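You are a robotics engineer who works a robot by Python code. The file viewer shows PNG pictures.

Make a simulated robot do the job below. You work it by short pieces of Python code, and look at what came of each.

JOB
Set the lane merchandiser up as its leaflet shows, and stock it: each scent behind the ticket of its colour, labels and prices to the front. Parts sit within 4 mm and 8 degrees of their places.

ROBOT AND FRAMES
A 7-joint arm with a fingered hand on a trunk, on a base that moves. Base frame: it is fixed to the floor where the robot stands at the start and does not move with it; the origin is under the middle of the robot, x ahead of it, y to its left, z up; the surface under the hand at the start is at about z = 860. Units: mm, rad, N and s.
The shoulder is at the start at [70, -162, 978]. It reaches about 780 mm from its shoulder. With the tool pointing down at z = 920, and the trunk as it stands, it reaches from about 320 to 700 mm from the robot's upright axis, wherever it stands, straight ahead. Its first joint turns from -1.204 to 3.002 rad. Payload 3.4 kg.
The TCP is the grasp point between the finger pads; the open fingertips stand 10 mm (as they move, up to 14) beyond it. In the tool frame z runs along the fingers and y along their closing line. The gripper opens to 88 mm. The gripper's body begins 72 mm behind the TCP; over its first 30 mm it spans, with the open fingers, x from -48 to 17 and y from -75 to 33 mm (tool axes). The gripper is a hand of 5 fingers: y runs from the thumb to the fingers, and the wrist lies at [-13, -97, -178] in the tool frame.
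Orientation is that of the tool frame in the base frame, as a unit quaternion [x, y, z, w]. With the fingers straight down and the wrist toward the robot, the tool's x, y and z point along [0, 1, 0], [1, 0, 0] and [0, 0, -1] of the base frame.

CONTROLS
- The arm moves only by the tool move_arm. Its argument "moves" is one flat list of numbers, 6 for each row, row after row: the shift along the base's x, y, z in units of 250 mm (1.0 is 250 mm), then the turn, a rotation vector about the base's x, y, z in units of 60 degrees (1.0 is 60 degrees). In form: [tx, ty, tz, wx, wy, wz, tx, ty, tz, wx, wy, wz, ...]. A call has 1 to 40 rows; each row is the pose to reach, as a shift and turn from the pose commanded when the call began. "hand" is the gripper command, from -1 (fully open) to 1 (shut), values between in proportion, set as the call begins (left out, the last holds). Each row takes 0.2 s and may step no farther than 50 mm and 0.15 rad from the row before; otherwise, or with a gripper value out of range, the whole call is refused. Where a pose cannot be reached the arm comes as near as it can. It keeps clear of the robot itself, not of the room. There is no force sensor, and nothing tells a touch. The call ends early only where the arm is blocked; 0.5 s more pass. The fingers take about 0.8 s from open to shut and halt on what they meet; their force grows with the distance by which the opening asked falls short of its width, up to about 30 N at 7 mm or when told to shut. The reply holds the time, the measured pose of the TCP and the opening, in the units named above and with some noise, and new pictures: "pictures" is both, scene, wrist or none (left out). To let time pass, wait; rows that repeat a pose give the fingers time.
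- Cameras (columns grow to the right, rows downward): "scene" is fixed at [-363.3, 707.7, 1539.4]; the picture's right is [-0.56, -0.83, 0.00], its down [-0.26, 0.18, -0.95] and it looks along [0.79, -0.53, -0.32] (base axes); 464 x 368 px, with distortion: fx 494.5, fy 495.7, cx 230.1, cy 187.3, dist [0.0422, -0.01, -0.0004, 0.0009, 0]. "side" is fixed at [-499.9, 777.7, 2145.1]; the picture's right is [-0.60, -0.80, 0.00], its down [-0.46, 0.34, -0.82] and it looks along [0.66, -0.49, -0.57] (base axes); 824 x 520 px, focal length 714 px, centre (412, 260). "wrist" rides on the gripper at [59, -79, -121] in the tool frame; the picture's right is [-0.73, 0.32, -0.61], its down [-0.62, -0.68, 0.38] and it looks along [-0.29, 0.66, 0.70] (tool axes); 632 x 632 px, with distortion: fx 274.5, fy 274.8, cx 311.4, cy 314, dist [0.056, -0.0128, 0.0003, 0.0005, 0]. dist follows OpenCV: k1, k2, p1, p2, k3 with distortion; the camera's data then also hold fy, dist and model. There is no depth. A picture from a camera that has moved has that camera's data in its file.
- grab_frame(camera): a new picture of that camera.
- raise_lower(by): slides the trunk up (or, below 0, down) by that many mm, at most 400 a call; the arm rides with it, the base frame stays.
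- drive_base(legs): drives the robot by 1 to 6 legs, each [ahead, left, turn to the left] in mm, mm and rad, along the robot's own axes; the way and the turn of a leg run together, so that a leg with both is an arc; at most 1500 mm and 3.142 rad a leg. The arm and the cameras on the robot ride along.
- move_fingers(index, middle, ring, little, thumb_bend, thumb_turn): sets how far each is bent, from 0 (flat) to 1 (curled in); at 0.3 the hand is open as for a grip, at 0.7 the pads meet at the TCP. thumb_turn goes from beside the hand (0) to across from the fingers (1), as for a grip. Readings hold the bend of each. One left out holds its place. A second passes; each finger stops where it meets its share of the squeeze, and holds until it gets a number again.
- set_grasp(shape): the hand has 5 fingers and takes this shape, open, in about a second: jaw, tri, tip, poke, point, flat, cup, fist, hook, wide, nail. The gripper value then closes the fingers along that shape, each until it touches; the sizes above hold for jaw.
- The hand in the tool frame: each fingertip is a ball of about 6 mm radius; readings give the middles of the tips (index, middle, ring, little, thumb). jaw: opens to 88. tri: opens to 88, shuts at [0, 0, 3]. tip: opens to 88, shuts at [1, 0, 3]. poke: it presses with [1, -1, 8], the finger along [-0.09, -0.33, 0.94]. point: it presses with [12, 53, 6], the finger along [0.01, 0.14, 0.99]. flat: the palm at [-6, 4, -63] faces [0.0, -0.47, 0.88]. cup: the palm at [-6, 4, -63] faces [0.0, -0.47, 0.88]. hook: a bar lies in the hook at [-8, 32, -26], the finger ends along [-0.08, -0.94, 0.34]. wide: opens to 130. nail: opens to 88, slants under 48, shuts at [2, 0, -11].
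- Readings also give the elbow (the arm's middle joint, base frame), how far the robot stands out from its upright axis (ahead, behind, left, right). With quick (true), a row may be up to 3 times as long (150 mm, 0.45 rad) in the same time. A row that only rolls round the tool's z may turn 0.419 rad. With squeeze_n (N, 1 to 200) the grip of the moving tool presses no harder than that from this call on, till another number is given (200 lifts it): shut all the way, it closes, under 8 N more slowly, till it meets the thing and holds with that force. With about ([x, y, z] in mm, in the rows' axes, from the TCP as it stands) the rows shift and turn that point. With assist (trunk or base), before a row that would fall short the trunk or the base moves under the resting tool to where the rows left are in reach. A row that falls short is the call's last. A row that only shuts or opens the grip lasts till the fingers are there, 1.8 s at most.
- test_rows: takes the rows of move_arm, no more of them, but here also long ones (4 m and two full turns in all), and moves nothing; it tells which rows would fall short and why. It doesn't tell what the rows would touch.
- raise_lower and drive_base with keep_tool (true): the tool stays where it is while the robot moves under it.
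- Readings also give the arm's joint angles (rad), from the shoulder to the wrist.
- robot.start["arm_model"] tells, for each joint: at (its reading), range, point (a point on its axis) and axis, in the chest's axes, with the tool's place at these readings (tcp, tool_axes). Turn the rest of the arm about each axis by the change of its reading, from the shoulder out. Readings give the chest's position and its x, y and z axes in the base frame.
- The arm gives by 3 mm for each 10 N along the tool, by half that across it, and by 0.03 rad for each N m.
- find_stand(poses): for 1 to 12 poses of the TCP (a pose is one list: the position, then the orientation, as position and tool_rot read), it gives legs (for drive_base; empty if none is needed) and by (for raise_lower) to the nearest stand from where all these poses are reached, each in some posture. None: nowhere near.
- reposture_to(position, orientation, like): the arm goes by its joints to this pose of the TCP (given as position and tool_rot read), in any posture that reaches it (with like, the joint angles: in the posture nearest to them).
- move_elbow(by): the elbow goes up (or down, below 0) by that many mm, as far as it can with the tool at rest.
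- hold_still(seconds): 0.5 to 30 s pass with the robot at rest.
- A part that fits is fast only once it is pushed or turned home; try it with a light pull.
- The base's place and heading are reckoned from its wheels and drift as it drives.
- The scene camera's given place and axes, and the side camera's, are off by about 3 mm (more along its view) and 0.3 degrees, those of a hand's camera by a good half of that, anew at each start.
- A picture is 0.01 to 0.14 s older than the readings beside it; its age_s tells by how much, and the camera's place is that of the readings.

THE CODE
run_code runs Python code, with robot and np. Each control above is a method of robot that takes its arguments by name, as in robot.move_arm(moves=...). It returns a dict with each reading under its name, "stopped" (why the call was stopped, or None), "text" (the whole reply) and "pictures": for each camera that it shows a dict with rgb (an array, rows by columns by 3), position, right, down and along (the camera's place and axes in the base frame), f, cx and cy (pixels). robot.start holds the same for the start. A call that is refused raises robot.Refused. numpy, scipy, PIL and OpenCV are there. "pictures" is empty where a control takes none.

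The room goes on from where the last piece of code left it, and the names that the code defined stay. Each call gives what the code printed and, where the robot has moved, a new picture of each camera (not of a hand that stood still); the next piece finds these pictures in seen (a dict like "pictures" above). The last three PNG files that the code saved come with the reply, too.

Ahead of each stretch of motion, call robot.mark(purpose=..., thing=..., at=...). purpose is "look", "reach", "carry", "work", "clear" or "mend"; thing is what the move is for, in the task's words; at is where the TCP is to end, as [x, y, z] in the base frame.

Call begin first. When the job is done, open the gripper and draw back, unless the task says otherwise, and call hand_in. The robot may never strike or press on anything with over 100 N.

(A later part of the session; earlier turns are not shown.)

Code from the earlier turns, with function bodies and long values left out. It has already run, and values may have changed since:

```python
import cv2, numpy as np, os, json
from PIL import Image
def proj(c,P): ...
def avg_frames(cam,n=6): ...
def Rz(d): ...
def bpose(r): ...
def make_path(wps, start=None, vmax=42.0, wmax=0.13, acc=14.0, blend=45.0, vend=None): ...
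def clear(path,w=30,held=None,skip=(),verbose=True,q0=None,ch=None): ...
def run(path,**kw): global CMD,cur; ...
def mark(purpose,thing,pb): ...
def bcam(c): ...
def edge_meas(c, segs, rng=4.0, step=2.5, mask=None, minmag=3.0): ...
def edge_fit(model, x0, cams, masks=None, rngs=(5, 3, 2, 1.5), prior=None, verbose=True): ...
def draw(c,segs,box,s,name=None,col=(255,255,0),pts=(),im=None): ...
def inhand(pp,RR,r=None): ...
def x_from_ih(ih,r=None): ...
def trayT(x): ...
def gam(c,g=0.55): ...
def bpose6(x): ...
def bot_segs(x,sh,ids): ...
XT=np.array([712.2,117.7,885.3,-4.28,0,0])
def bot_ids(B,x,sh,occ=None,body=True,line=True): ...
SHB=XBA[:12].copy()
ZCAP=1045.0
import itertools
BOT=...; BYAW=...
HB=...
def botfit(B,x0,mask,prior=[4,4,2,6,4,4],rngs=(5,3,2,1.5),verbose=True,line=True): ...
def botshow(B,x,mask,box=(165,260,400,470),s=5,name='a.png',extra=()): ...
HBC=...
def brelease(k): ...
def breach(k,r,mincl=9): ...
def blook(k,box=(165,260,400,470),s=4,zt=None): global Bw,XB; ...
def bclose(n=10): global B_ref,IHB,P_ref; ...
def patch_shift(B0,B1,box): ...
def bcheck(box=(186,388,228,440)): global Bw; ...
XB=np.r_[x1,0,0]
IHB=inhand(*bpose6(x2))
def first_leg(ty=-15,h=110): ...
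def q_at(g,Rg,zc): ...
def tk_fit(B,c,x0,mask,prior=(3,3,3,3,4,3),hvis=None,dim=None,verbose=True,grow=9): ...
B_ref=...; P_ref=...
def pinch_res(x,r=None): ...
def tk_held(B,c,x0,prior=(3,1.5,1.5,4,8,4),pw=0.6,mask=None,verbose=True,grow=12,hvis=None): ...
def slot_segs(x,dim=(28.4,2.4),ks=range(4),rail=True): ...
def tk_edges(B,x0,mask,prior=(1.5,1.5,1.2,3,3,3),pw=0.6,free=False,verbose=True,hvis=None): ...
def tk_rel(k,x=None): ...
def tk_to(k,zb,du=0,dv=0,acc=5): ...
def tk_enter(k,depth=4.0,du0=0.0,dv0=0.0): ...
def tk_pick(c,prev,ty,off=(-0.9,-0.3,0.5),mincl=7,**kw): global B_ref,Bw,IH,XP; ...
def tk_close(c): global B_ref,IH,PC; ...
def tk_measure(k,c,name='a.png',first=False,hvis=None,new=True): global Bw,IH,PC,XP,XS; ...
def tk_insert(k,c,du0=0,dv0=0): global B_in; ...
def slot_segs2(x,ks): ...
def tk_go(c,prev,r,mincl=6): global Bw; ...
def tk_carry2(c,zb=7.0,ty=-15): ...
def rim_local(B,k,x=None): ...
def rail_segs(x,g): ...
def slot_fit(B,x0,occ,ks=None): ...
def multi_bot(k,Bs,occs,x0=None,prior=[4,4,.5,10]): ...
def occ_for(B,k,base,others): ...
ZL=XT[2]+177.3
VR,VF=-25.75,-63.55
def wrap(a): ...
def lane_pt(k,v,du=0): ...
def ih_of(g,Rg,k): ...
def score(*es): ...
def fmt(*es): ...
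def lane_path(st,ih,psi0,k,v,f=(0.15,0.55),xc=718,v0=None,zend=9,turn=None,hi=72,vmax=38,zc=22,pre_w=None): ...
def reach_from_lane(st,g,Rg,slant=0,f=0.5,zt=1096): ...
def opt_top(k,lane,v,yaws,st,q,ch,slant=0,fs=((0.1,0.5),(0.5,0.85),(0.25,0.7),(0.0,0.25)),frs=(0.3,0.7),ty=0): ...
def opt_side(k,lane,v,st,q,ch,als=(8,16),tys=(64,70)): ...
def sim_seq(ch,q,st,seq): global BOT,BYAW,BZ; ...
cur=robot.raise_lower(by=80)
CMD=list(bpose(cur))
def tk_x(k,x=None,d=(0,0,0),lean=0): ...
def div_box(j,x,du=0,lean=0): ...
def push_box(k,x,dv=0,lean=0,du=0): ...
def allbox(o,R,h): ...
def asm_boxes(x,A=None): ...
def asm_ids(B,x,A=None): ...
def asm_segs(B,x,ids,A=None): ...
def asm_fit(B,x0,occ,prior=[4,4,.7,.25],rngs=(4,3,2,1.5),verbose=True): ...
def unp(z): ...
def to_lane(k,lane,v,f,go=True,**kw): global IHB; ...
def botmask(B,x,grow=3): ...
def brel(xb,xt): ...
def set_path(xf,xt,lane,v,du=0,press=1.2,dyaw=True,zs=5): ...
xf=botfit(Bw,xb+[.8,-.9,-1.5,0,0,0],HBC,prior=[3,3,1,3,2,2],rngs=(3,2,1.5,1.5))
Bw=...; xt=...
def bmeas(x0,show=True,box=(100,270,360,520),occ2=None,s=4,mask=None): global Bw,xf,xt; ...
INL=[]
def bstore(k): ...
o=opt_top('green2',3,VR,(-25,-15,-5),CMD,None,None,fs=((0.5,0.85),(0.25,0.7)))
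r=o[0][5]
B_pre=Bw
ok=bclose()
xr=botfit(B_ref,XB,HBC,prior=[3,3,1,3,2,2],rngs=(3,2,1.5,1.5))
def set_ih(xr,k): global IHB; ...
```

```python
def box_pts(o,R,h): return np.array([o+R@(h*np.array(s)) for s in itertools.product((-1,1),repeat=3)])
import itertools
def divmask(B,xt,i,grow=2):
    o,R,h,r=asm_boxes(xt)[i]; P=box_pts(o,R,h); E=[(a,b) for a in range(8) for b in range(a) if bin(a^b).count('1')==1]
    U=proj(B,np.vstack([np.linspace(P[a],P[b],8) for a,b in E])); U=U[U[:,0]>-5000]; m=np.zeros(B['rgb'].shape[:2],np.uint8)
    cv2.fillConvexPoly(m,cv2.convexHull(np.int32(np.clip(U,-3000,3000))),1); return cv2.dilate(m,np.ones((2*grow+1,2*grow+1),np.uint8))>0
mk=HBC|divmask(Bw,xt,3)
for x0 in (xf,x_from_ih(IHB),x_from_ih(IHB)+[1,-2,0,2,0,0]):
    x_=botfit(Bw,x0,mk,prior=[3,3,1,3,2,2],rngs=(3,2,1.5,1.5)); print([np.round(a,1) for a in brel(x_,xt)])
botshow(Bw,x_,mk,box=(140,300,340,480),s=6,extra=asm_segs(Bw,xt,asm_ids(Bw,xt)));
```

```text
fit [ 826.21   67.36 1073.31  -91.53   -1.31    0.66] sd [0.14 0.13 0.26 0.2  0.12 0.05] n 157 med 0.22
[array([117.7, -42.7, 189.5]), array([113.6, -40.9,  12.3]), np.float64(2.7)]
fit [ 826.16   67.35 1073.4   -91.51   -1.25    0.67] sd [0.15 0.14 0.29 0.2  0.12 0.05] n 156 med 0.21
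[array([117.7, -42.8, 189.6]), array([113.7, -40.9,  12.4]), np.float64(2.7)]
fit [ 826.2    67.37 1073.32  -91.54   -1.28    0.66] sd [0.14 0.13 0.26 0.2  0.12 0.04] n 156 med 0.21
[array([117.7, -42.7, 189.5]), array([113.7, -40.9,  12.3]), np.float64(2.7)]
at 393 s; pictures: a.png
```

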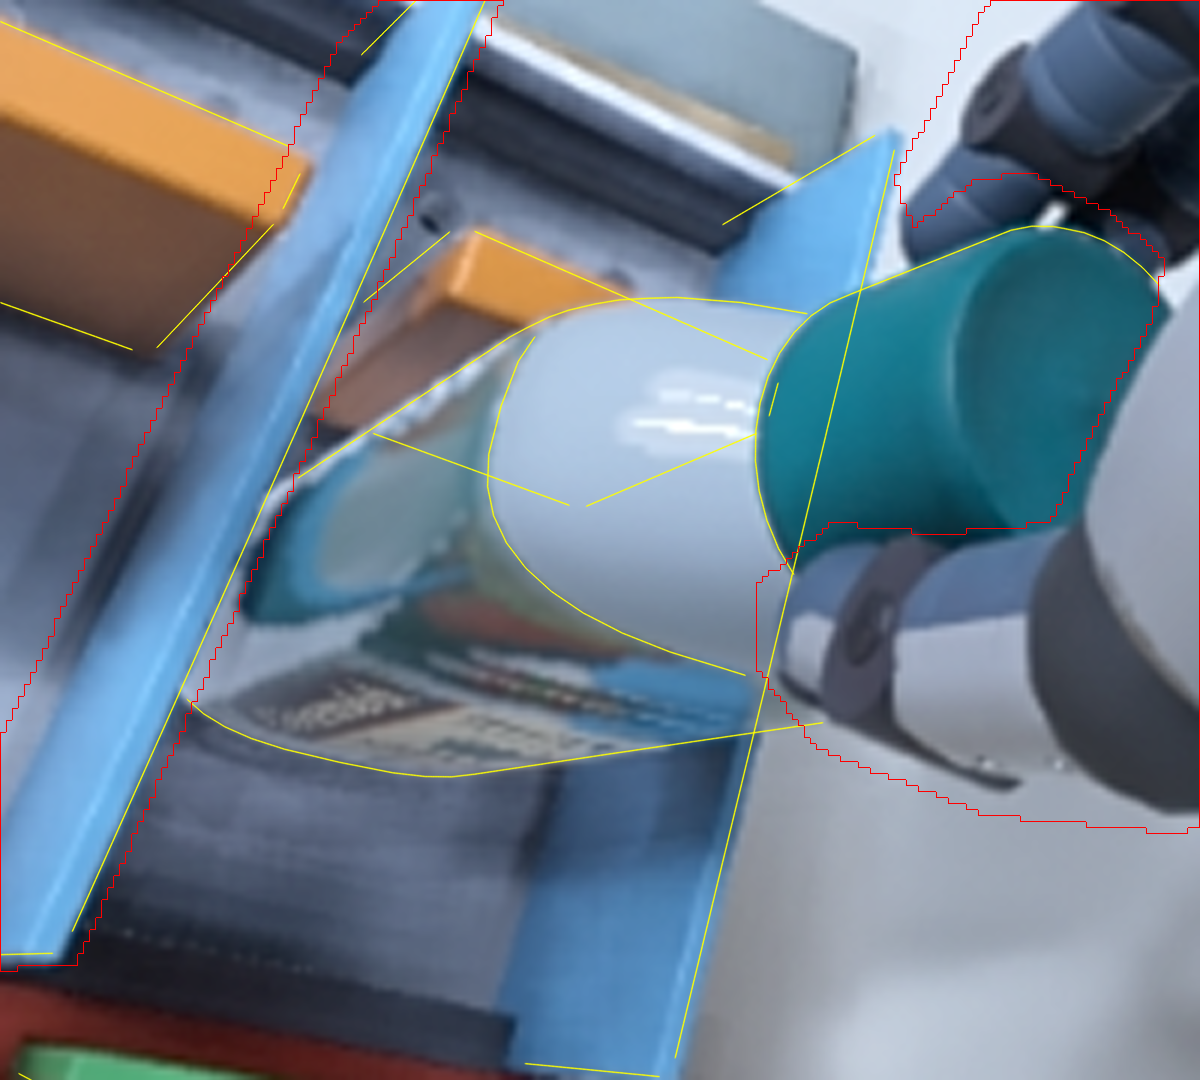

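```python
def set_path2(c,du,dv,dz,dyaw=0,zs=6):
    R=trayT(XT)[2]; Rn=Rz(dyaw)@CMD[1]; c=np.array(c[:3]); off=(Rn@CMD[1].T)@(CMD[0]-c)-(CMD[0]-c)
    return make_path([(CMD[0]+off+R@np.r_[du,dv,min(0,dz+zs)],Rn,3),(CMD[0]+off+R@np.r_[du,dv,dz],Rn)],acc=5,vmax=10,vend=(6,4))
pth=set_path2(x_,1.3,14.8,-12.2,-2.2); clear(pth,28,None,('top','green2'))
mark('carry','Jasmine bottle',pth[-1][0]); run(pth)
def bmeas(x0,show=True,box=(100,270,360,520),div=(),s=4,mask=None,front=()):
    global Bw,xt,xf
    mask=HBC if mask is None else mask
    Bw=bcam(avg_frames('wrist',5)); occ=mask|botmask(Bw,x0)
    for k in INL: occ|=botmask(Bw,np.r_[BOT[k],ZL-1,BYAW[k]])
    xt=asm_fit(Bw,XT,occ)
    for i in div: mask=mask|divmask(Bw,xt,i)
    for k in front: mask=mask|botmask(Bw,np.r_[BOT[k],ZL-1,BYAW[k]])
    xf=botfit(Bw,x0,mask,prior=[3,3,1,3,2,2],rngs=(3,2,1.5,1.5)); r=brel(xf,xt); print('cap',r[0].round(1),'base',r[1].round(1),'yaw',round(r[2],1))
    if show: botshow(Bw,xf,mask,box=box,s=s)
bmeas(x_from_ih(IHB)+[1.5,-2,0,3,0,0],div=(3,))
```

```text
rows 5 clear: hand-wall 29@3, arm-leaf 40@0, arm-ledge 51@0, hand-leaf 62@0, hand-ledge 63@0, hand-push 79@4
  min margin 0.45, max dq 0.04 q end [ 1.28  0.05 -1.51  0.53  1.81 -0.83 -0.76] elbow [ 590. -145. 1287.]
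t 394.5 stop None b [ 826.    85.9 1046.8] err [-1.2  0.9  1.6] [ 0.07 -0.07 -0.17] w 25.0 q [ 1.28  0.05 -1.5   0.55  1.79 -0.83 -0.74] el [ 590. -144. 1288.] ch 1373.2
fit [712.   117.2  887.72  -4.28] sd [0.04 0.04 0.09 0.02] n 327 med 0.25
fit [ 829.55   82.56 1062.23  -93.3    -0.67    0.35] sd [0.13 0.12 0.24 0.22 0.09 0.05] n 155 med 0.2
cap [119.8 -25.8 174.5] base [117.7 -24.7  -2.7] yaw 1.0
at 394 s; pictures: scene, wrist, side, a.png
```

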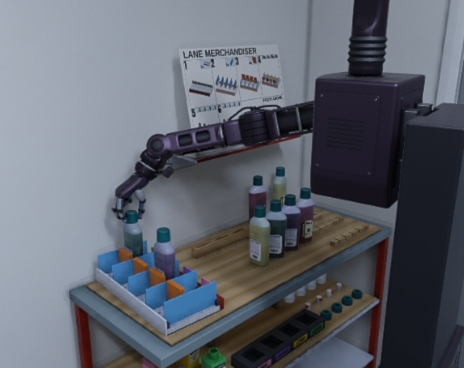

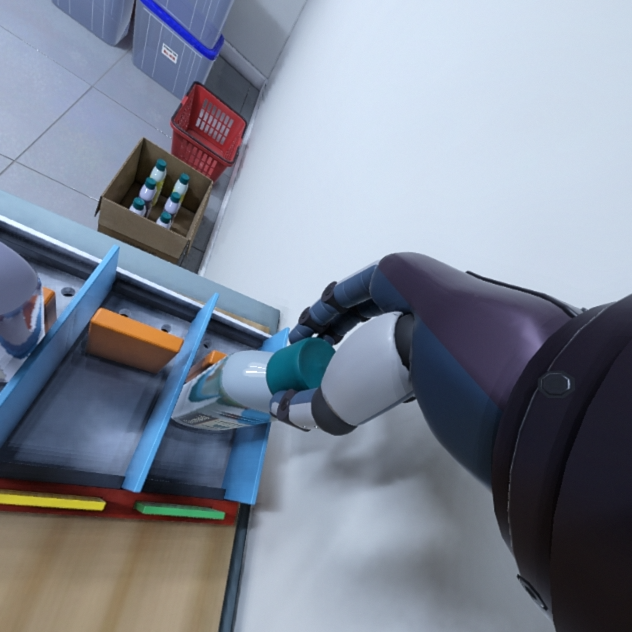

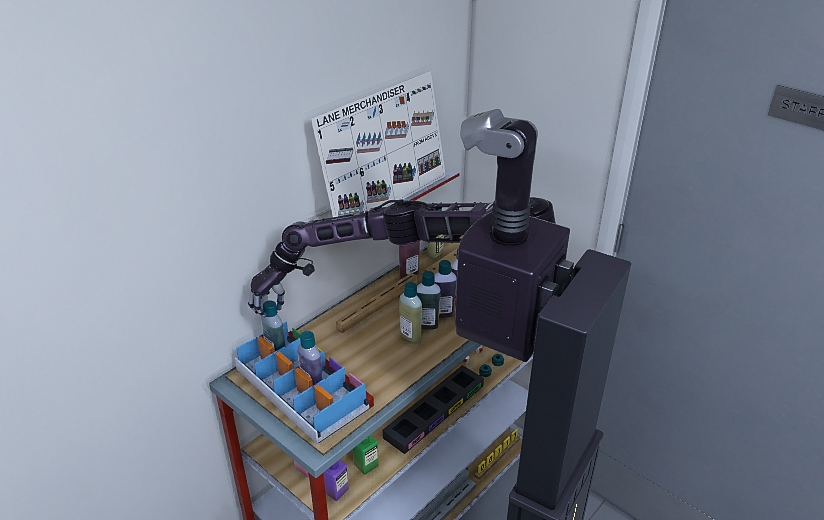

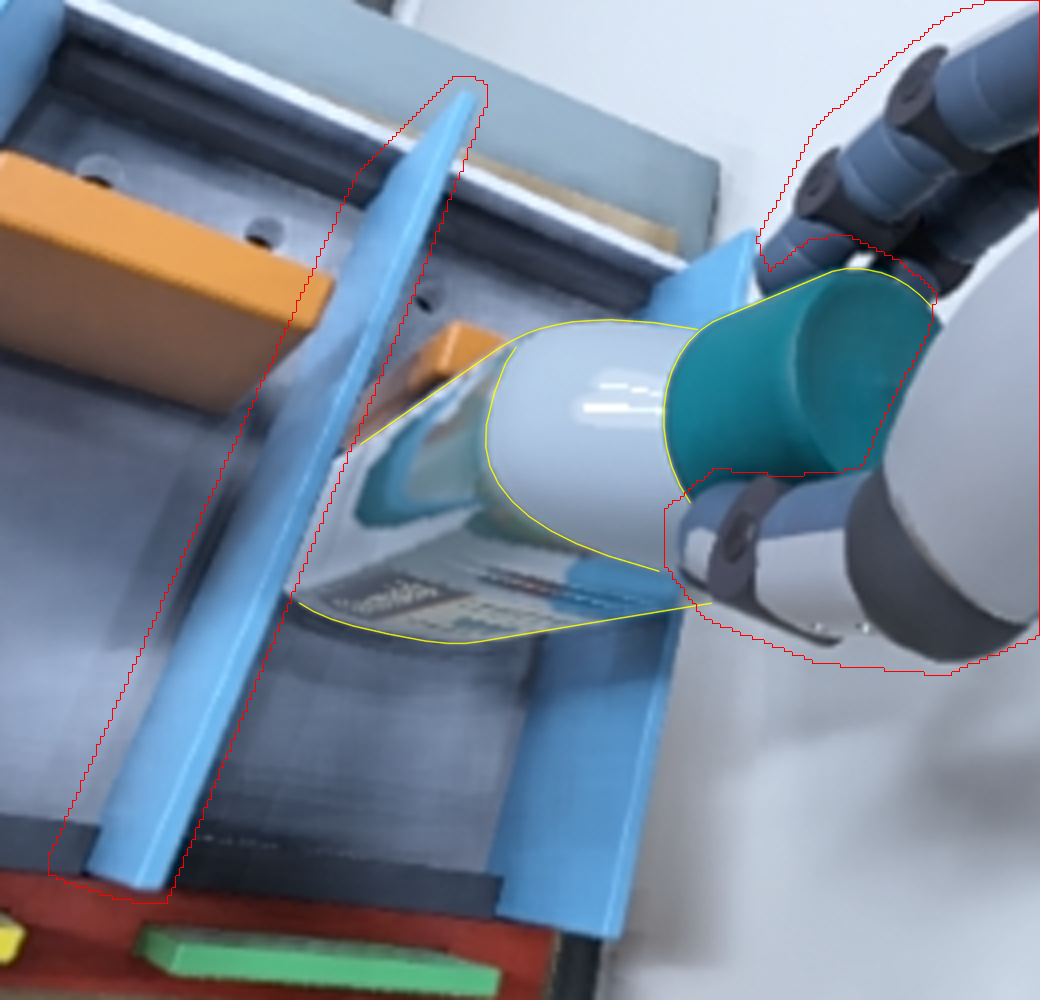

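```python
occ=HBC|botmask(Bw,xf)|botmask(Bw,np.r_[BOT['purp2'],ZL-1,BYAW['purp2']])
for z0 in (884,885,886,887.7):
    x0=np.r_[XT[:2],z0,XT[3],0,0]; xt_=asm_fit(Bw,x0,occ,prior=[4,4,.01,.25]); print(z0,[np.round(a,1) for a in brel(xf,xt_)])
draw(gam(Bw,.8),asm_segs(Bw,xt,asm_ids(Bw,xt)),(0,230,300,540),4,'a.png');
```

```text
fit [713.06 118.45 884.    -4.22] sd [0.03 0.04 0.01 0.03] n 322 med 0.28
884 [array([118.8, -27.2, 178.2]), array([116.7, -26.2,   1. ]), np.float64(0.9)]
fit [713.35 118.39 885.    -4.13] sd [0.03 0.03 0.01 0.02] n 306 med 0.22
885 [array([118.5, -27.4, 177.2]), array([116.4, -26.3,   0. ]), np.float64(0.8)]
fit [713.35 117.9  886.    -4.68] sd [0.04 0.05 0.01 0.03] n 298 med 0.41
886 [array([118.7, -25.7, 176.2]), array([116.6, -24.7,  -1. ]), np.float64(1.4)]
fit [712.01 117.2  887.7   -4.28] sd [0.03 0.04 0.01 0.02] n 330 med 0.25
887.7 [array([119.8, -25.8, 174.5]), array([117.7, -24.7,  -2.7]), np.float64(1.0)]
at 394 s; pictures: a.png
```

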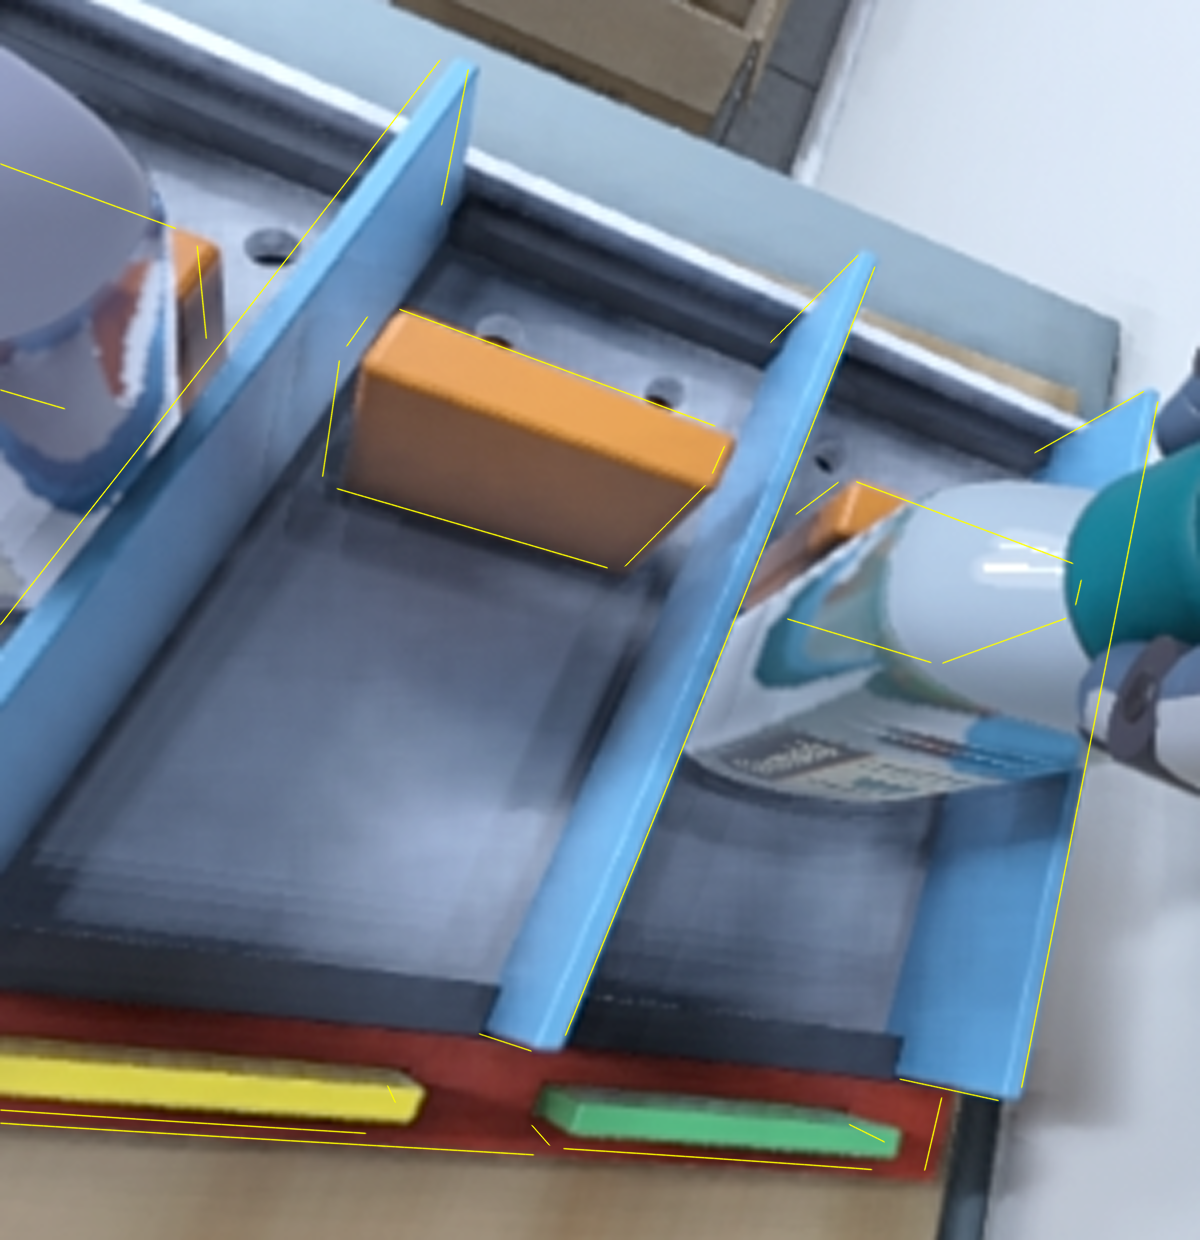

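```python
def asm_score(B,x,occ):
    ids=asm_ids(B,x); M=edge_meas(B,asm_segs(B,x,ids),1.5,mask=occ); S=np.array(asm_segs(B,x,ids),float)
    k=np.array([m[0] for m in M],int); f=np.array([m[1] for m in M]); u=np.array([m[2] for m in M]); n=np.array([m[3] for m in M]); w=np.array([m[4] for m in M])
    e=((proj(B,S[k,0]+(S[k,1]-S[k,0])*f[:,None])-u)*n).sum(1); return (w*np.exp(-e**2/0.5)).sum()
def asm_best(B,occ,verbose=False):
    L=[]
    for dx in (-3,0,3):
        for dy in (-3,0,3):
            x=asm_fit(B,np.r_[XT[0]+dx,XT[1]+dy,885.2,XT[3],0,0],occ,verbose=False); L.append((asm_score(B,x,occ),x))
    L.sort(key=lambda a:-a[0])
    if verbose:
        for s,x in L: print(round(s),x.round(2))
    return L[0][1]
xt=asm_best(Bw,occ,True); print([np.round(a,1) for a in brel(xf,xt)])
draw(gam(Bw,.8),asm_segs(Bw,xt,asm_ids(Bw,xt)),(0,230,300,540),4,'a.png');
```

```text
219 [712.95 118.45 883.41  -4.23   0.     0.  ]
219 [712.95 118.45 883.41  -4.23   0.     0.  ]
200 [712.6  115.02 882.15  -4.02   0.     0.  ]
200 [712.6  115.02 882.14  -4.01   0.     0.  ]
199 [708.03 117.46 887.74  -4.25   0.     0.  ]
182 [712.96 119.86 881.61  -4.29   0.     0.  ]
181 [708.75 118.07 884.74  -3.51   0.     0.  ]
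181 [712.96 119.87 881.6   -4.29   0.     0.  ]
157 [708.73 114.81 884.54  -3.59   0.     0.  ]
[array([118.9, -27.2, 178.8]), array([116.8, -26.1,   1.6]), np.float64(0.9)]
at 394 s; pictures: a.png
```

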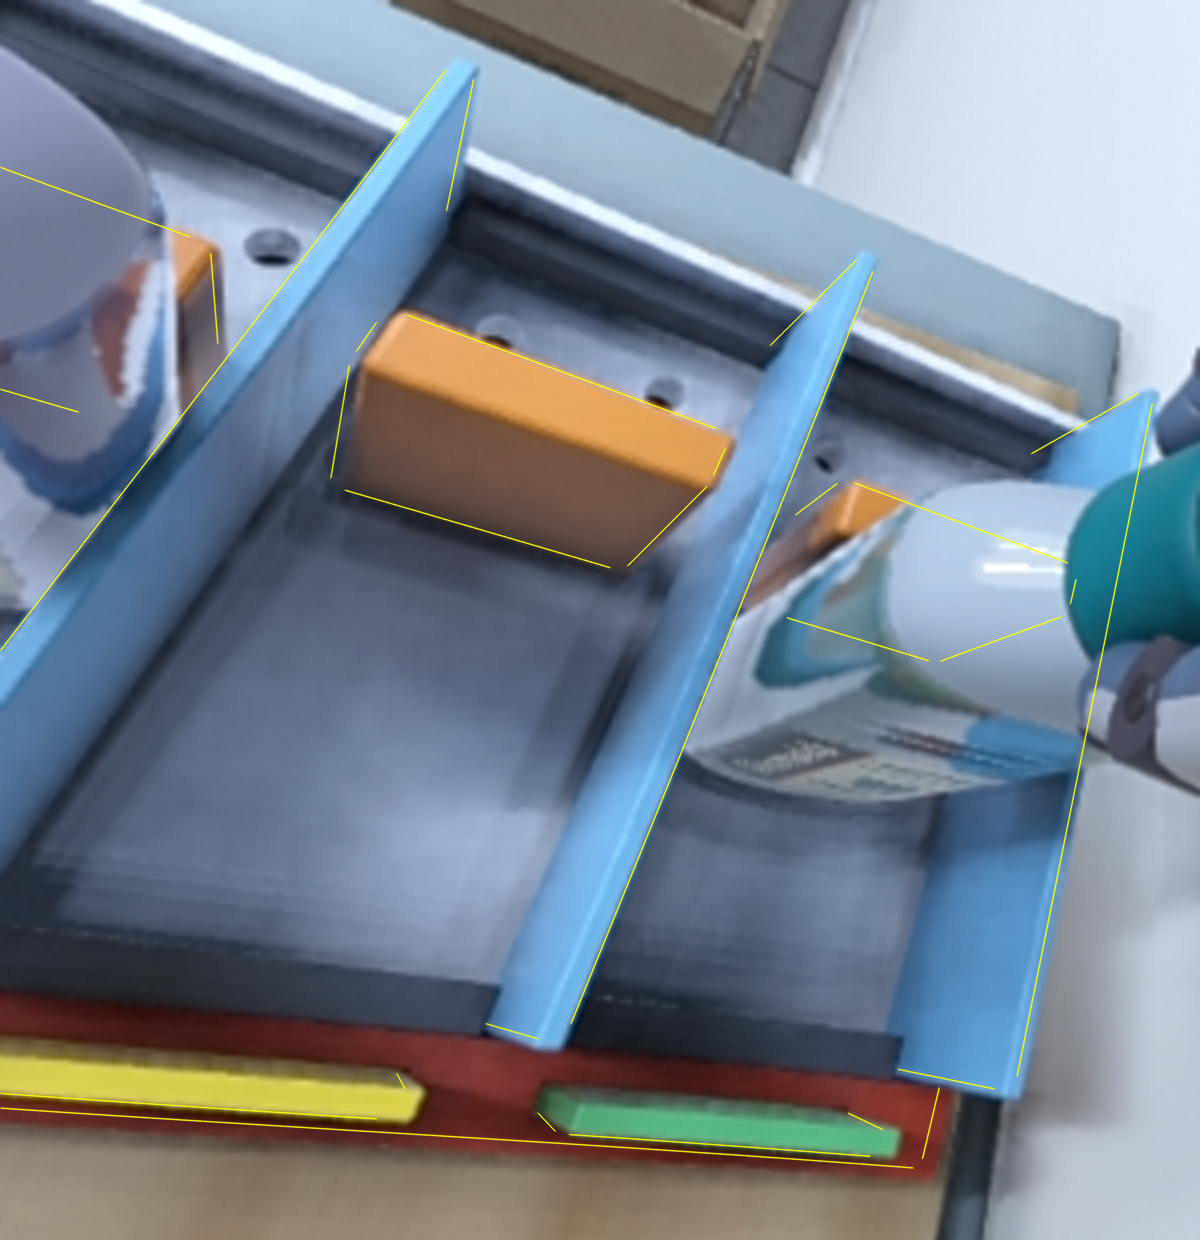

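```python
def asm_fit2(B,x0,occ,sel,prior=[4,4,1,.25],rngs=(5,4,3,2,1.5)):
    ids=[i for i in asm_ids(B,x0) if sel(i[0])]; return np.r_[edge_fit(lambda z,ci:asm_segs(B,z,ids),np.array(x0[:4],float),[B],[occ],rngs=rngs,prior=prior),0,0]
for dx,dy in ((0,0),(4,0),(4,-2),(6,-1)):
    x2=asm_fit2(Bw,np.r_[XT[0]+dx,XT[1]+dy,885,XT[3],0,0],occ,lambda i:i>=5); print([np.round(a,1) for a in brel(xf,x2)])
draw(gam(Bw,.8),asm_segs(Bw,x2,asm_ids(Bw,x2)),(0,230,300,540),4,'a.png');
Image.fromarray(gam(Bw,.8)['rgb'][230:540,0:300].astype(np.uint8)).resize((1200,1240),Image.BICUBIC).save('b.png')
```

```text
fit [714.41 118.28 883.97  -4.16] sd [0.06 0.04 0.15 0.03] n 204 med 0.18
[array([117.4, -27.3, 178.3]), array([115.3, -26.2,   1. ]), np.float64(0.9)]
fit [714.41 118.28 883.97  -4.16] sd [0.06 0.04 0.15 0.03] n 203 med 0.18
[array([117.4, -27.3, 178.3]), array([115.3, -26.2,   1. ]), np.float64(0.9)]
fit [715.29 115.72 890.71  -4.09] sd [0.07 0.05 0.16 0.04] n 215 med 0.4
[array([116.3, -24.9, 171.5]), array([114.2, -23.9,  -5.7]), np.float64(0.8)]
fit [714.42 118.28 883.98  -4.17] sd [0.06 0.04 0.15 0.03] n 201 med 0.18
[array([117.4, -27.3, 178.3]), array([115.3, -26.2,   1. ]), np.float64(0.9)]
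at 394 s; pictures: a.png, b.png
```

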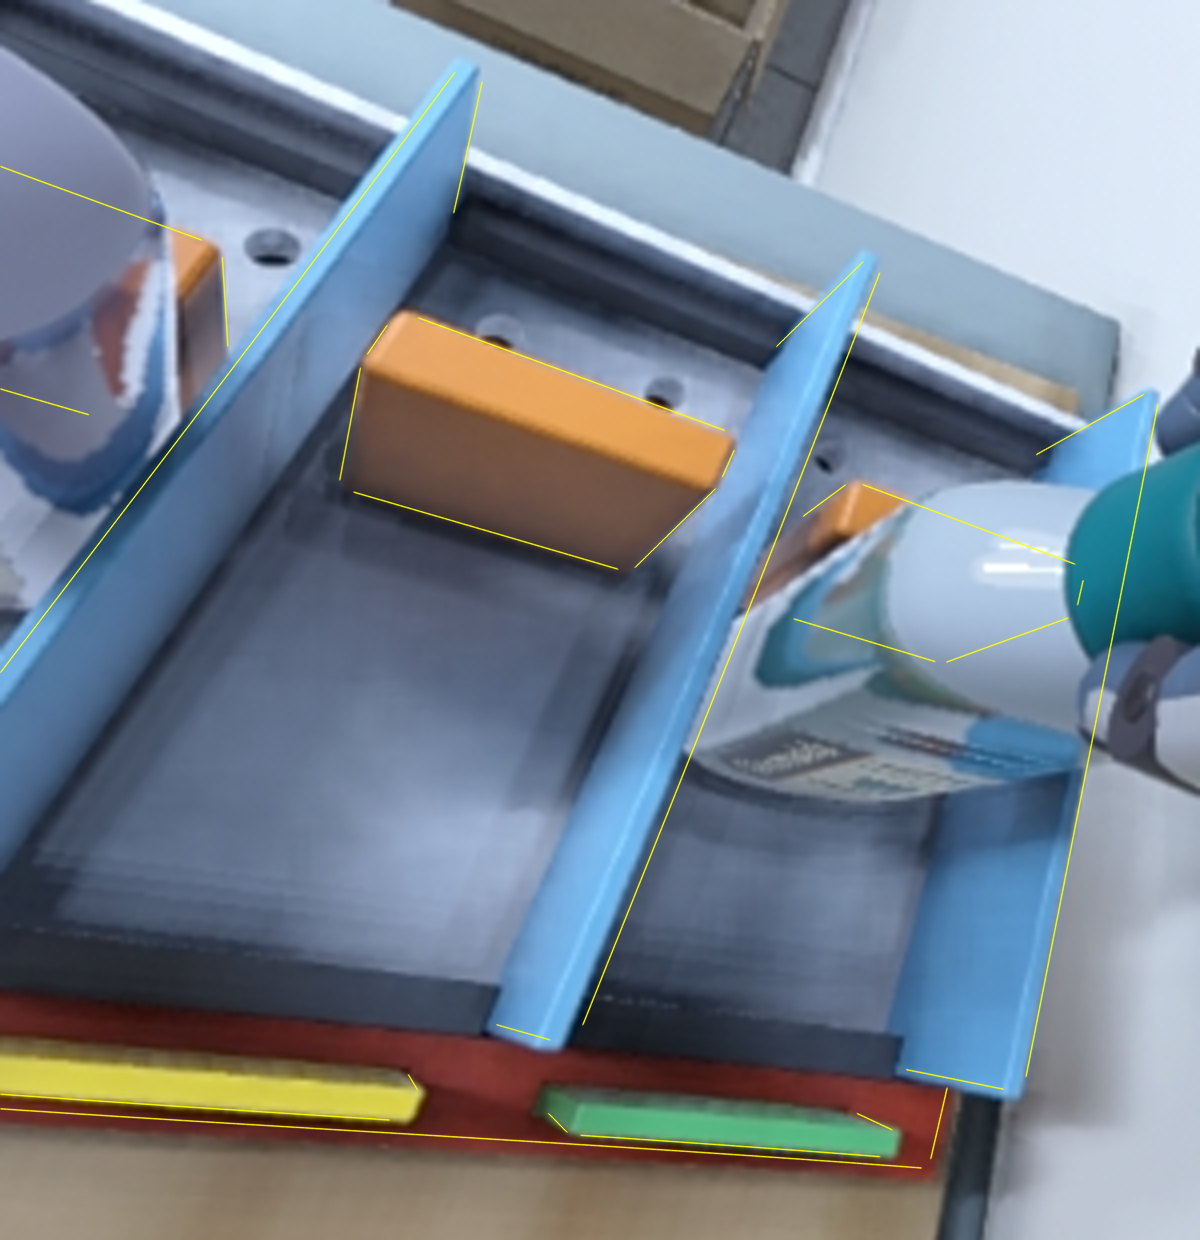

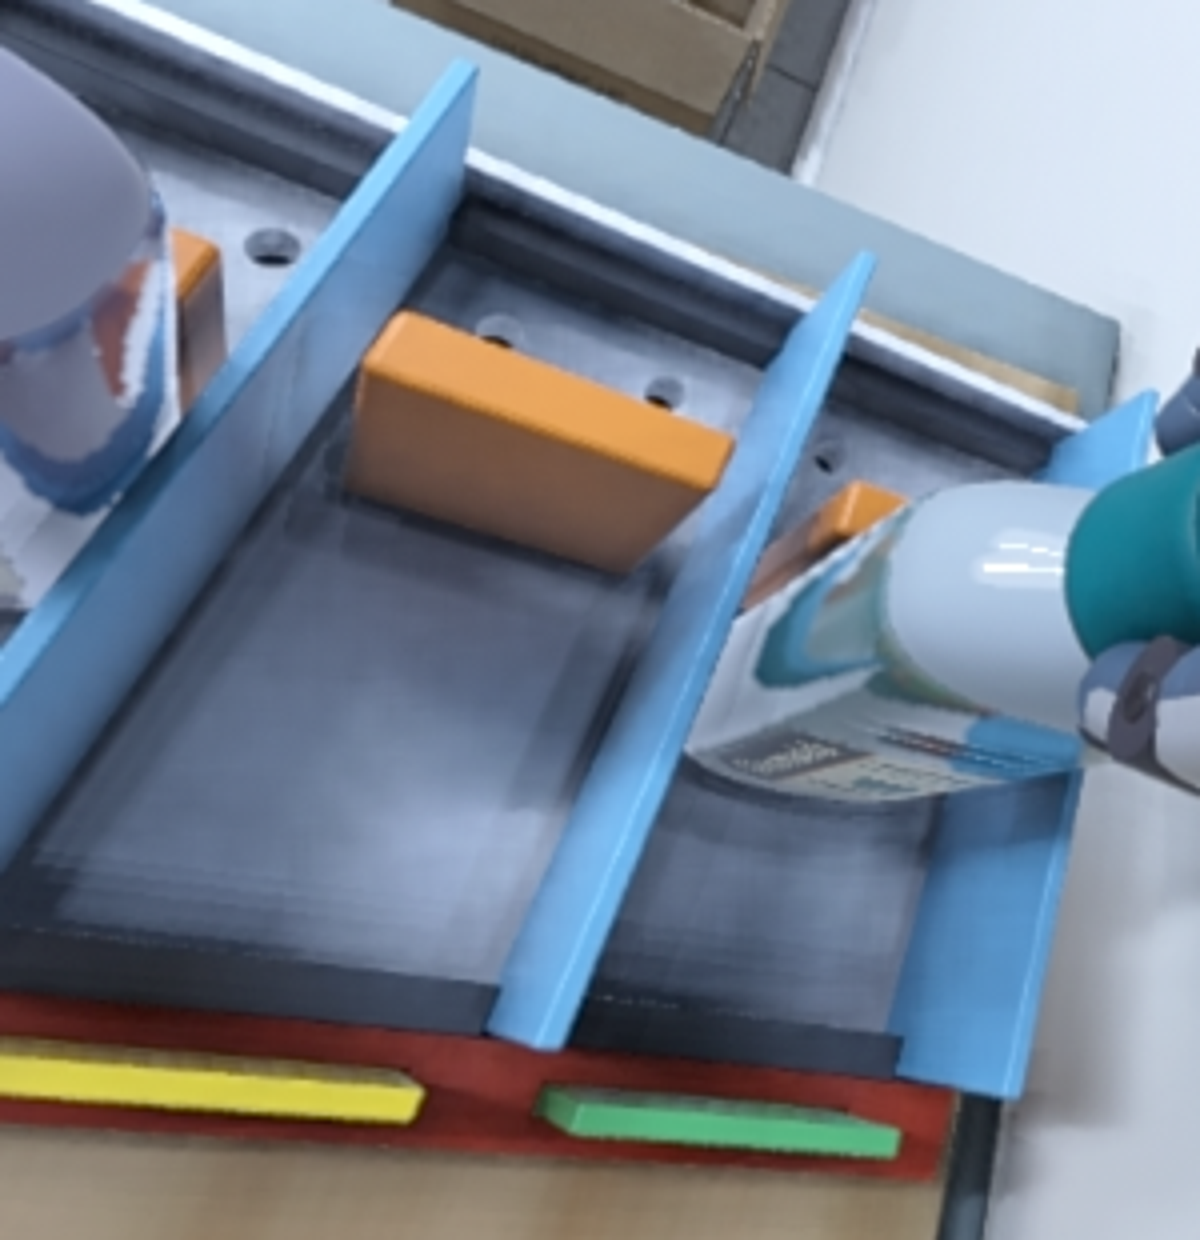

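```python
def bmeas(x0,show=True,box=(100,270,360,520),div=(),s=4,mask=None,front=(),up=False,fresh=True):
    global Bw,xt,xf
    mask=HBC if mask is None else mask
    if fresh: Bw=bcam(avg_frames('wrist',5))
    occ=mask|botmask(Bw,x0)
    for k in INL: occ|=botmask(Bw,np.r_[BOT[k],ZL-1,BYAW[k]])
    xa=asm_fit(Bw,np.r_[XT[:2]+[.7,.3],885,XT[3],0,0],occ); xt=asm_fit2(Bw,np.r_[xa[:2],884.8,XT[3],0,0],occ,lambda i:i>=5,prior=[4,4,.15,.25],rngs=(4,3,2,1.5))
    for i in div: mask=mask|divmask(Bw,xa,i)
    for k in front: mask=mask|botmask(Bw,np.r_[BOT[k],ZL-1,BYAW[k]])
    xf=botfit(Bw,np.r_[x0[:4],0,0] if up else x0,mask,prior=[3,3,1,3,.1,.1] if up else [3,3,1,3,2,2],rngs=(3,2,1.5,1.5))
    for nm,x in (('all ',xa),('push',xt)): r=brel(xf,x); print(nm,'cap',r[0].round(1),'base',r[1].round(1),'yaw',round(r[2],1))
    if show: botshow(Bw,xf,mask,box=box,s=s,extra=asm_segs(Bw,xt,[i for i in asm_ids(Bw,xt) if i[0]>=5]))
brelease('green2'); bmeas(xf,mask=HB,div=(3,),up=True,box=(40,270,340,540)); bstore('green2')
o=opt_top('pink1',0,VR,(-20,-10,0),CMD,None,None,fs=((0.5,0.85),(0.25,0.7)))
for s_,tag,e1,e2,e3,r,fin in o[:6]: print(round(s_,2),tag,fmt(e1,e2,e3))
```

```text
t 396.0 stop None b [ 825.4   85.4 1045.6] err [-1.8  0.4  0.4] [-0.04 -0.04 -0.17] w 56.8 q [ 1.28  0.05 -1.5   0.55  1.79 -0.83 -0.74] el [ 588. -147. 1287.] ch 1374.2
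  tips [[6.7, 34.7, 3.1], [-6.9, 33.7, 3.1], [-20.5, -5.1, -47.8], [-29.5, -7.4, -52.4], [0.4, -35.1, 3.3]] [0.44, 0.44, 0.96, 0.97, 0.44, 1.0]
fit [710.88 117.66 883.23  -4.36] sd [0.03 0.04 0.11 0.02] n 301 med 0.22
fit [712.31 117.49 883.96  -4.28] sd [0.06 0.04 0.15 0.03] n 209 med 0.19
fit [ 824.28   82.26 1064.95  -91.36    1.16    0.07] sd [0.21 0.18 0.66 0.32 0.12 0.05] n 106 med 0.22
all  cap [115.8 -26.7 181.7] base [119.3 -26.3   4.5] yaw 3.0
push cap [114.3 -26.8 181. ] base [117.9 -26.4   3.8] yaw 2.9
green2 [825.3  82.3] -91.4
1.23 (0, 0.3, (0.5, 0.85)) | cl 20 green2 m 0.35 dq 0.35 n 17 | cl 15 blk m 0.43 dq 0.34 n 20 | cl 27 purp2 m 0.55 dq 0.12 n 8
1.2 (0, 0.3, (0.25, 0.7)) | cl 20 green2 m 0.35 dq 0.35 n 17 | cl 14 blk m 0.39 dq 0.22 n 21 | cl 27 purp2 m 0.54 dq 0.12 n 8
1.14 (-10, 0.3, (0.5, 0.85)) | cl 20 green2 m 0.32 dq 0.37 n 17 | cl 15 blk m 0.36 dq 0.29 n 20 | cl 28 purp2 m 0.48 dq 0.12 n 8
1.14 (-10, 0.3, (0.25, 0.7)) | cl 20 green2 m 0.32 dq 0.37 n 17 | cl 14 blk m 0.32 dq 0.18 n 21 | cl 28 purp2 m 0.47 dq 0.12 n 8
1.05 (-20, 0.3, (0.5, 0.85)) | cl 20 green2 m 0.29 dq 0.39 n 17 | cl 15 blk m 0.29 dq 0.23 n 20 | cl 27 purp2 m 0.41 dq 0.12 n 8
1.05 (-20, 0.3, (0.25, 0.7)) | cl 20 green2 m 0.29 dq 0.39 n 17 | cl 14 blk m 0.26 dq 0.14 n 21 | cl 27 purp2 m 0.41 dq 0.12 n 8
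at 396 s; pictures: scene, wrist, side, a.png
```

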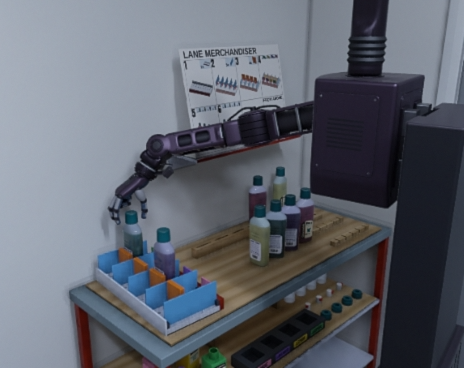

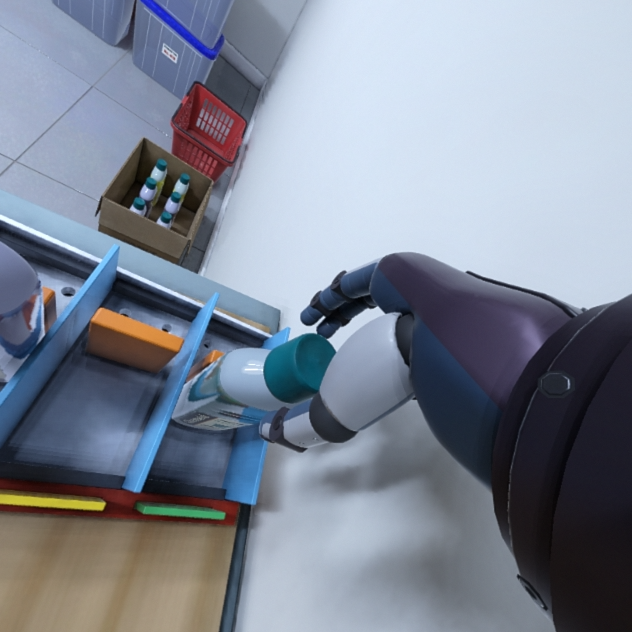

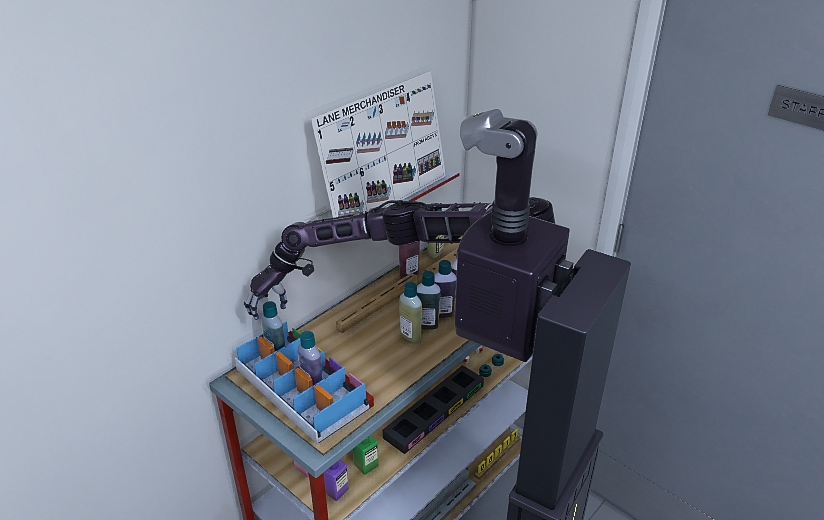

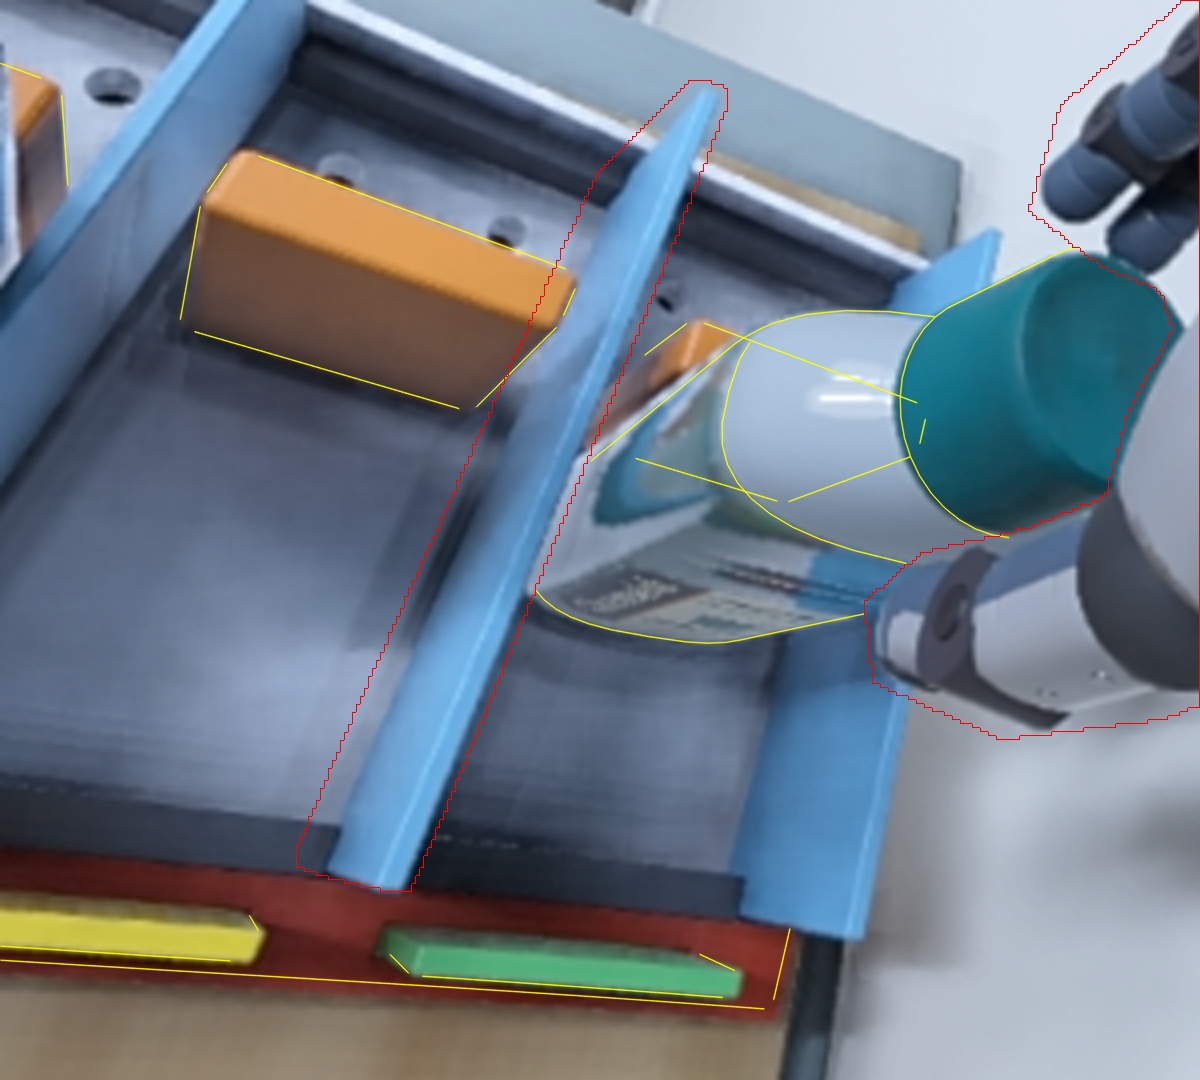

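```python
def upfit(B,x0,xt,mask,verbose=True):
    L=[]
    for du in (-2,0,2):
        for dv in (-1.5,1.5):
            x=botfit(B,np.r_[x0[0]+du,x0[1]+dv,xt[2]+SHB[7],x0[3]],mask,prior=[5,5,.03,3],rngs=(3,2,1.5,1.2),verbose=False)
            S=np.array(bot_segs(x,SHB,bot_ids(B,x,SHB,mask)),float); M=edge_meas(B,S,1.5,mask=mask)
            k=np.array([m[0] for m in M],int); f=np.array([m[1] for m in M]); u=np.array([m[2] for m in M]); n=np.array([m[3] for m in M]); w=np.array([m[4] for m in M])
            e=((proj(B,S[k,0]+(S[k,1]-S[k,0])*f[:,None])-u)*n).sum(1); L.append(((w*np.exp(-e**2/0.3)).sum(),x))
    L.sort(key=lambda a:-a[0]); x=np.r_[L[0][1],0,0]
    if verbose: print([(round(s),np.round(brel(x_,xt)[1][:2],1).tolist(),round(float(brel(x_,xt)[2]),1)) for s,x_ in L])
    return x
xf=upfit(Bw,np.r_[826,82,0,-93.5],xt,HB|divmask(Bw,xt,3)); bstore('green2')
r=o[0][5]
if breach('pink1',r): d=blook('pink1')
```

```text
[(102, [115.6, -25.8], 1.5), (102, [115.6, -25.8], 1.5), (102, [115.6, -25.8], 1.5), (102, [115.6, -25.8], 1.5), (102, [115.6, -25.8], 1.5), (101, [115.6, -25.9], 1.4)]
green2 [824.8  83.1] -92.8
{'cl': 20, 'k': 'green2', 'm': np.float64(0.35), 'dq': np.float64(0.35), 'q2': np.float64(1.74), 'n': 17, 'qe': array([ 1.29,  1.68, -1.94,  1.9 ,  0.68, -0.45,  1.01])}
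rows 20 clear: hand-green2 5@0, hand-purp1 27@13, hand-green1 28@12, hand-wall 29@0, hand-yel1 31@10, hand-ledge 34@7
  min margin 0.35, max dq 0.35 q end [ 1.29  1.68 -1.94  1.9   0.68 -0.45  1.01] elbow [ 346. -518. 1366.]
  test: every row is in reach
t 401.2 stop None b [ 642.3 -434.8 1032.4] err [0.8 0.7 1.4] [-0.07  0.09 -0.23] w 56.6 q [ 1.36  1.69 -1.98  1.93  0.72 -0.49  0.97] el [ 341. -516. 1359.] ch 1367.8
cap [ 643.2 -438.2 1045. ] 0.4
fit [ 643.33 -437.56 1044.63  165.78] sd [0.15 0.09 0.3  0.27] n 141 med 0.14
grip point in tool [-2.8  1.   1.8]
at 401 s; pictures: scene, wrist, side, a.png
```

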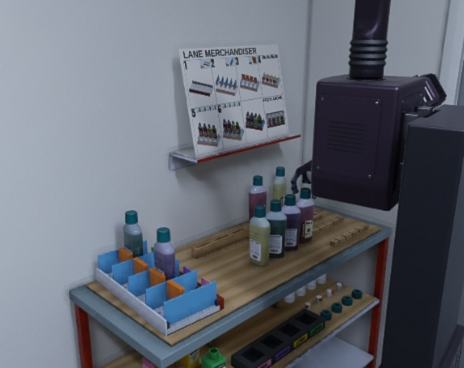

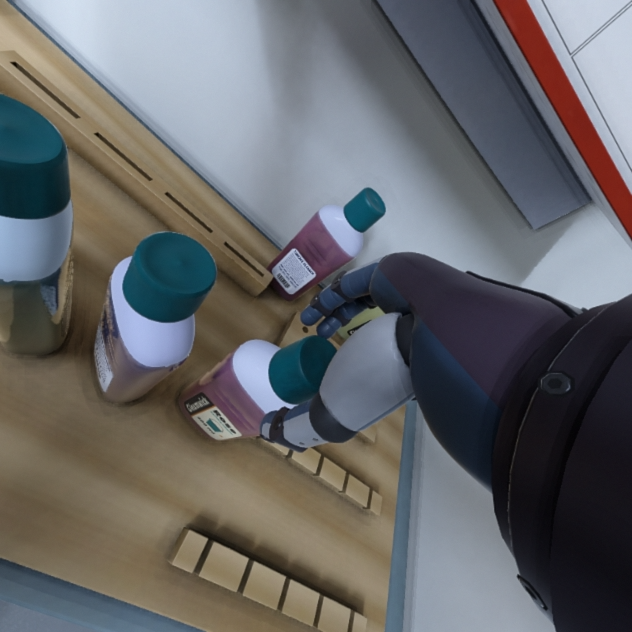

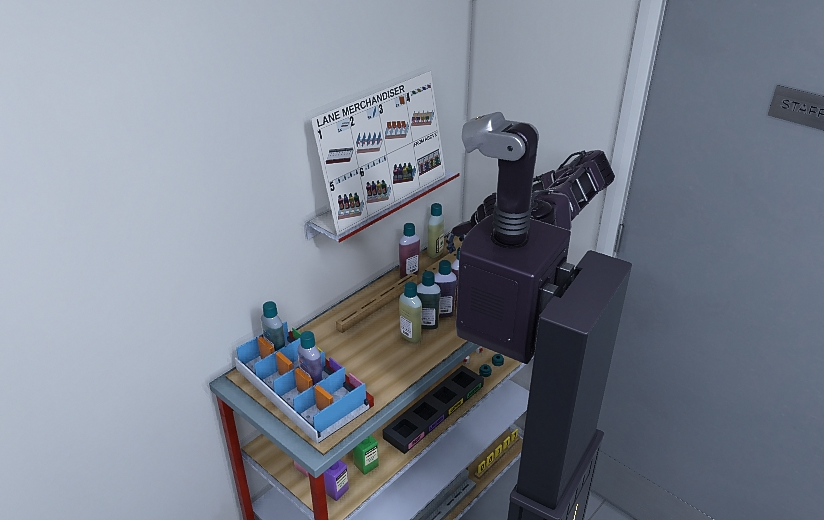

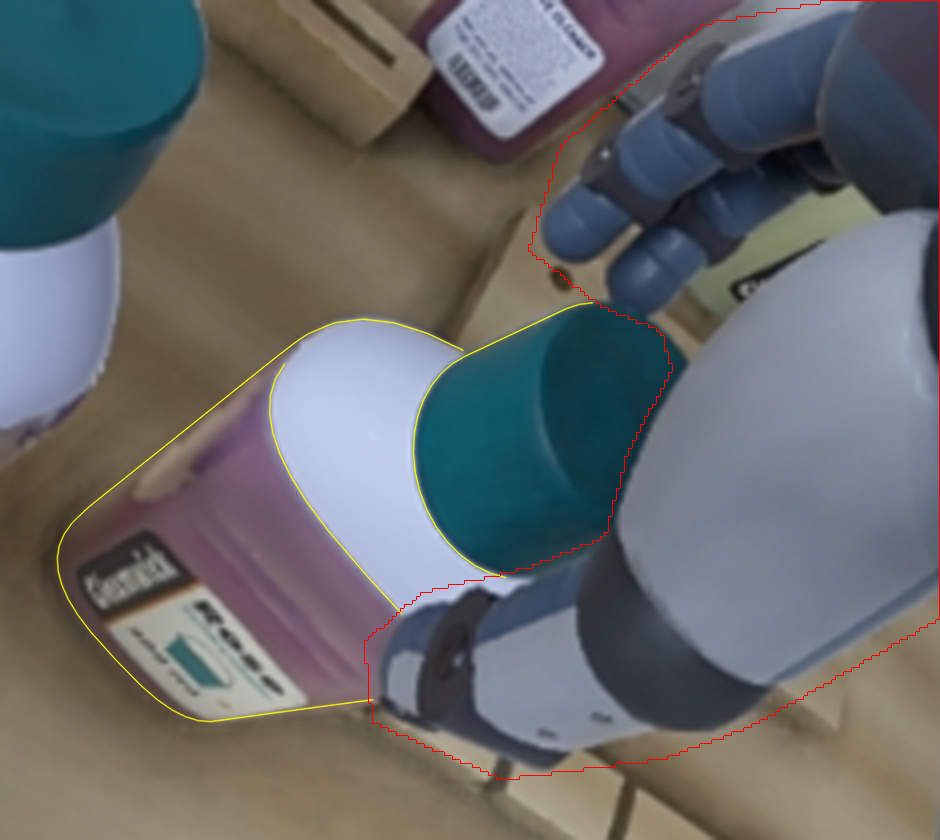

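```python
def bclose2(d,k,n=10,gain=0.8):
    global B_ref,P_ref,xr
    d=np.where(np.abs(d)>1.2,d,0)*gain; run([(CMD[0]+CMD[1]@d,CMD[1])],hand=1.0,squeeze_n=n); print(cur['fingertips'])
    B_ref=bcam(avg_frames('wrist',4)); P_ref=bpose(cur)
    xr=botfit(B_ref,XB,HBC,prior=[3,3,1,3,2,2],rngs=(4,3,2,1.5)); print(XB.round(1),xr.round(1)); botshow(B_ref,xr,HBC,s=4); set_ih(xr,k)
    return 23<cur['grip_width']<34
print(bclose2(d,'pink1'))
to_lane('pink1',0,VR,(0.5,0.85),go=False)
```

```text
t 401.9 stop None b [ 641.4 -436.5 1029.3] err [-0.1  1.2 -0.3] [-0.07  0.09 -0.23] w 40.9 q [ 1.36  1.69 -1.98  1.92  0.72 -0.48  0.97] el [ 341. -516. 1359.] ch 1367.8
[[7.0, 25.1, 2.9], [-6.8, 26.2, 4.0], [-21.1, -6.3, -46.8], [-29.9, -7.1, -52.6], [0.6, -28.2, 3.4]]
fit [ 639.05 -435.03 1048.    165.72    1.03    2.17] sd [0.18 0.1  0.32 0.24 0.06 0.06] n 165 med 0.17
[ 643.3 -437.6 1044.6  165.8    0.     0. ] [ 639.1 -435.  1048.   165.7    1.     2.2]
False
| cl 16 blk m 0.44 dq 0.32 n 19 | cl 31 purp2 m 0.57 dq 0.12 n 7
rows 28 clear: held-div0 3@25, held-div1 3@25, held-purp2 15@27, held-push 15@24, held-blk 16@4, held-yel1 19@10
  min margin 0.44, max dq 0.32 q end [ 1.39  0.39 -1.81  1.75  1.5  -0.69 -0.24] elbow [ 600. -253. 1308.]
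at 402 s; pictures: scene, wrist, side, a.png
```

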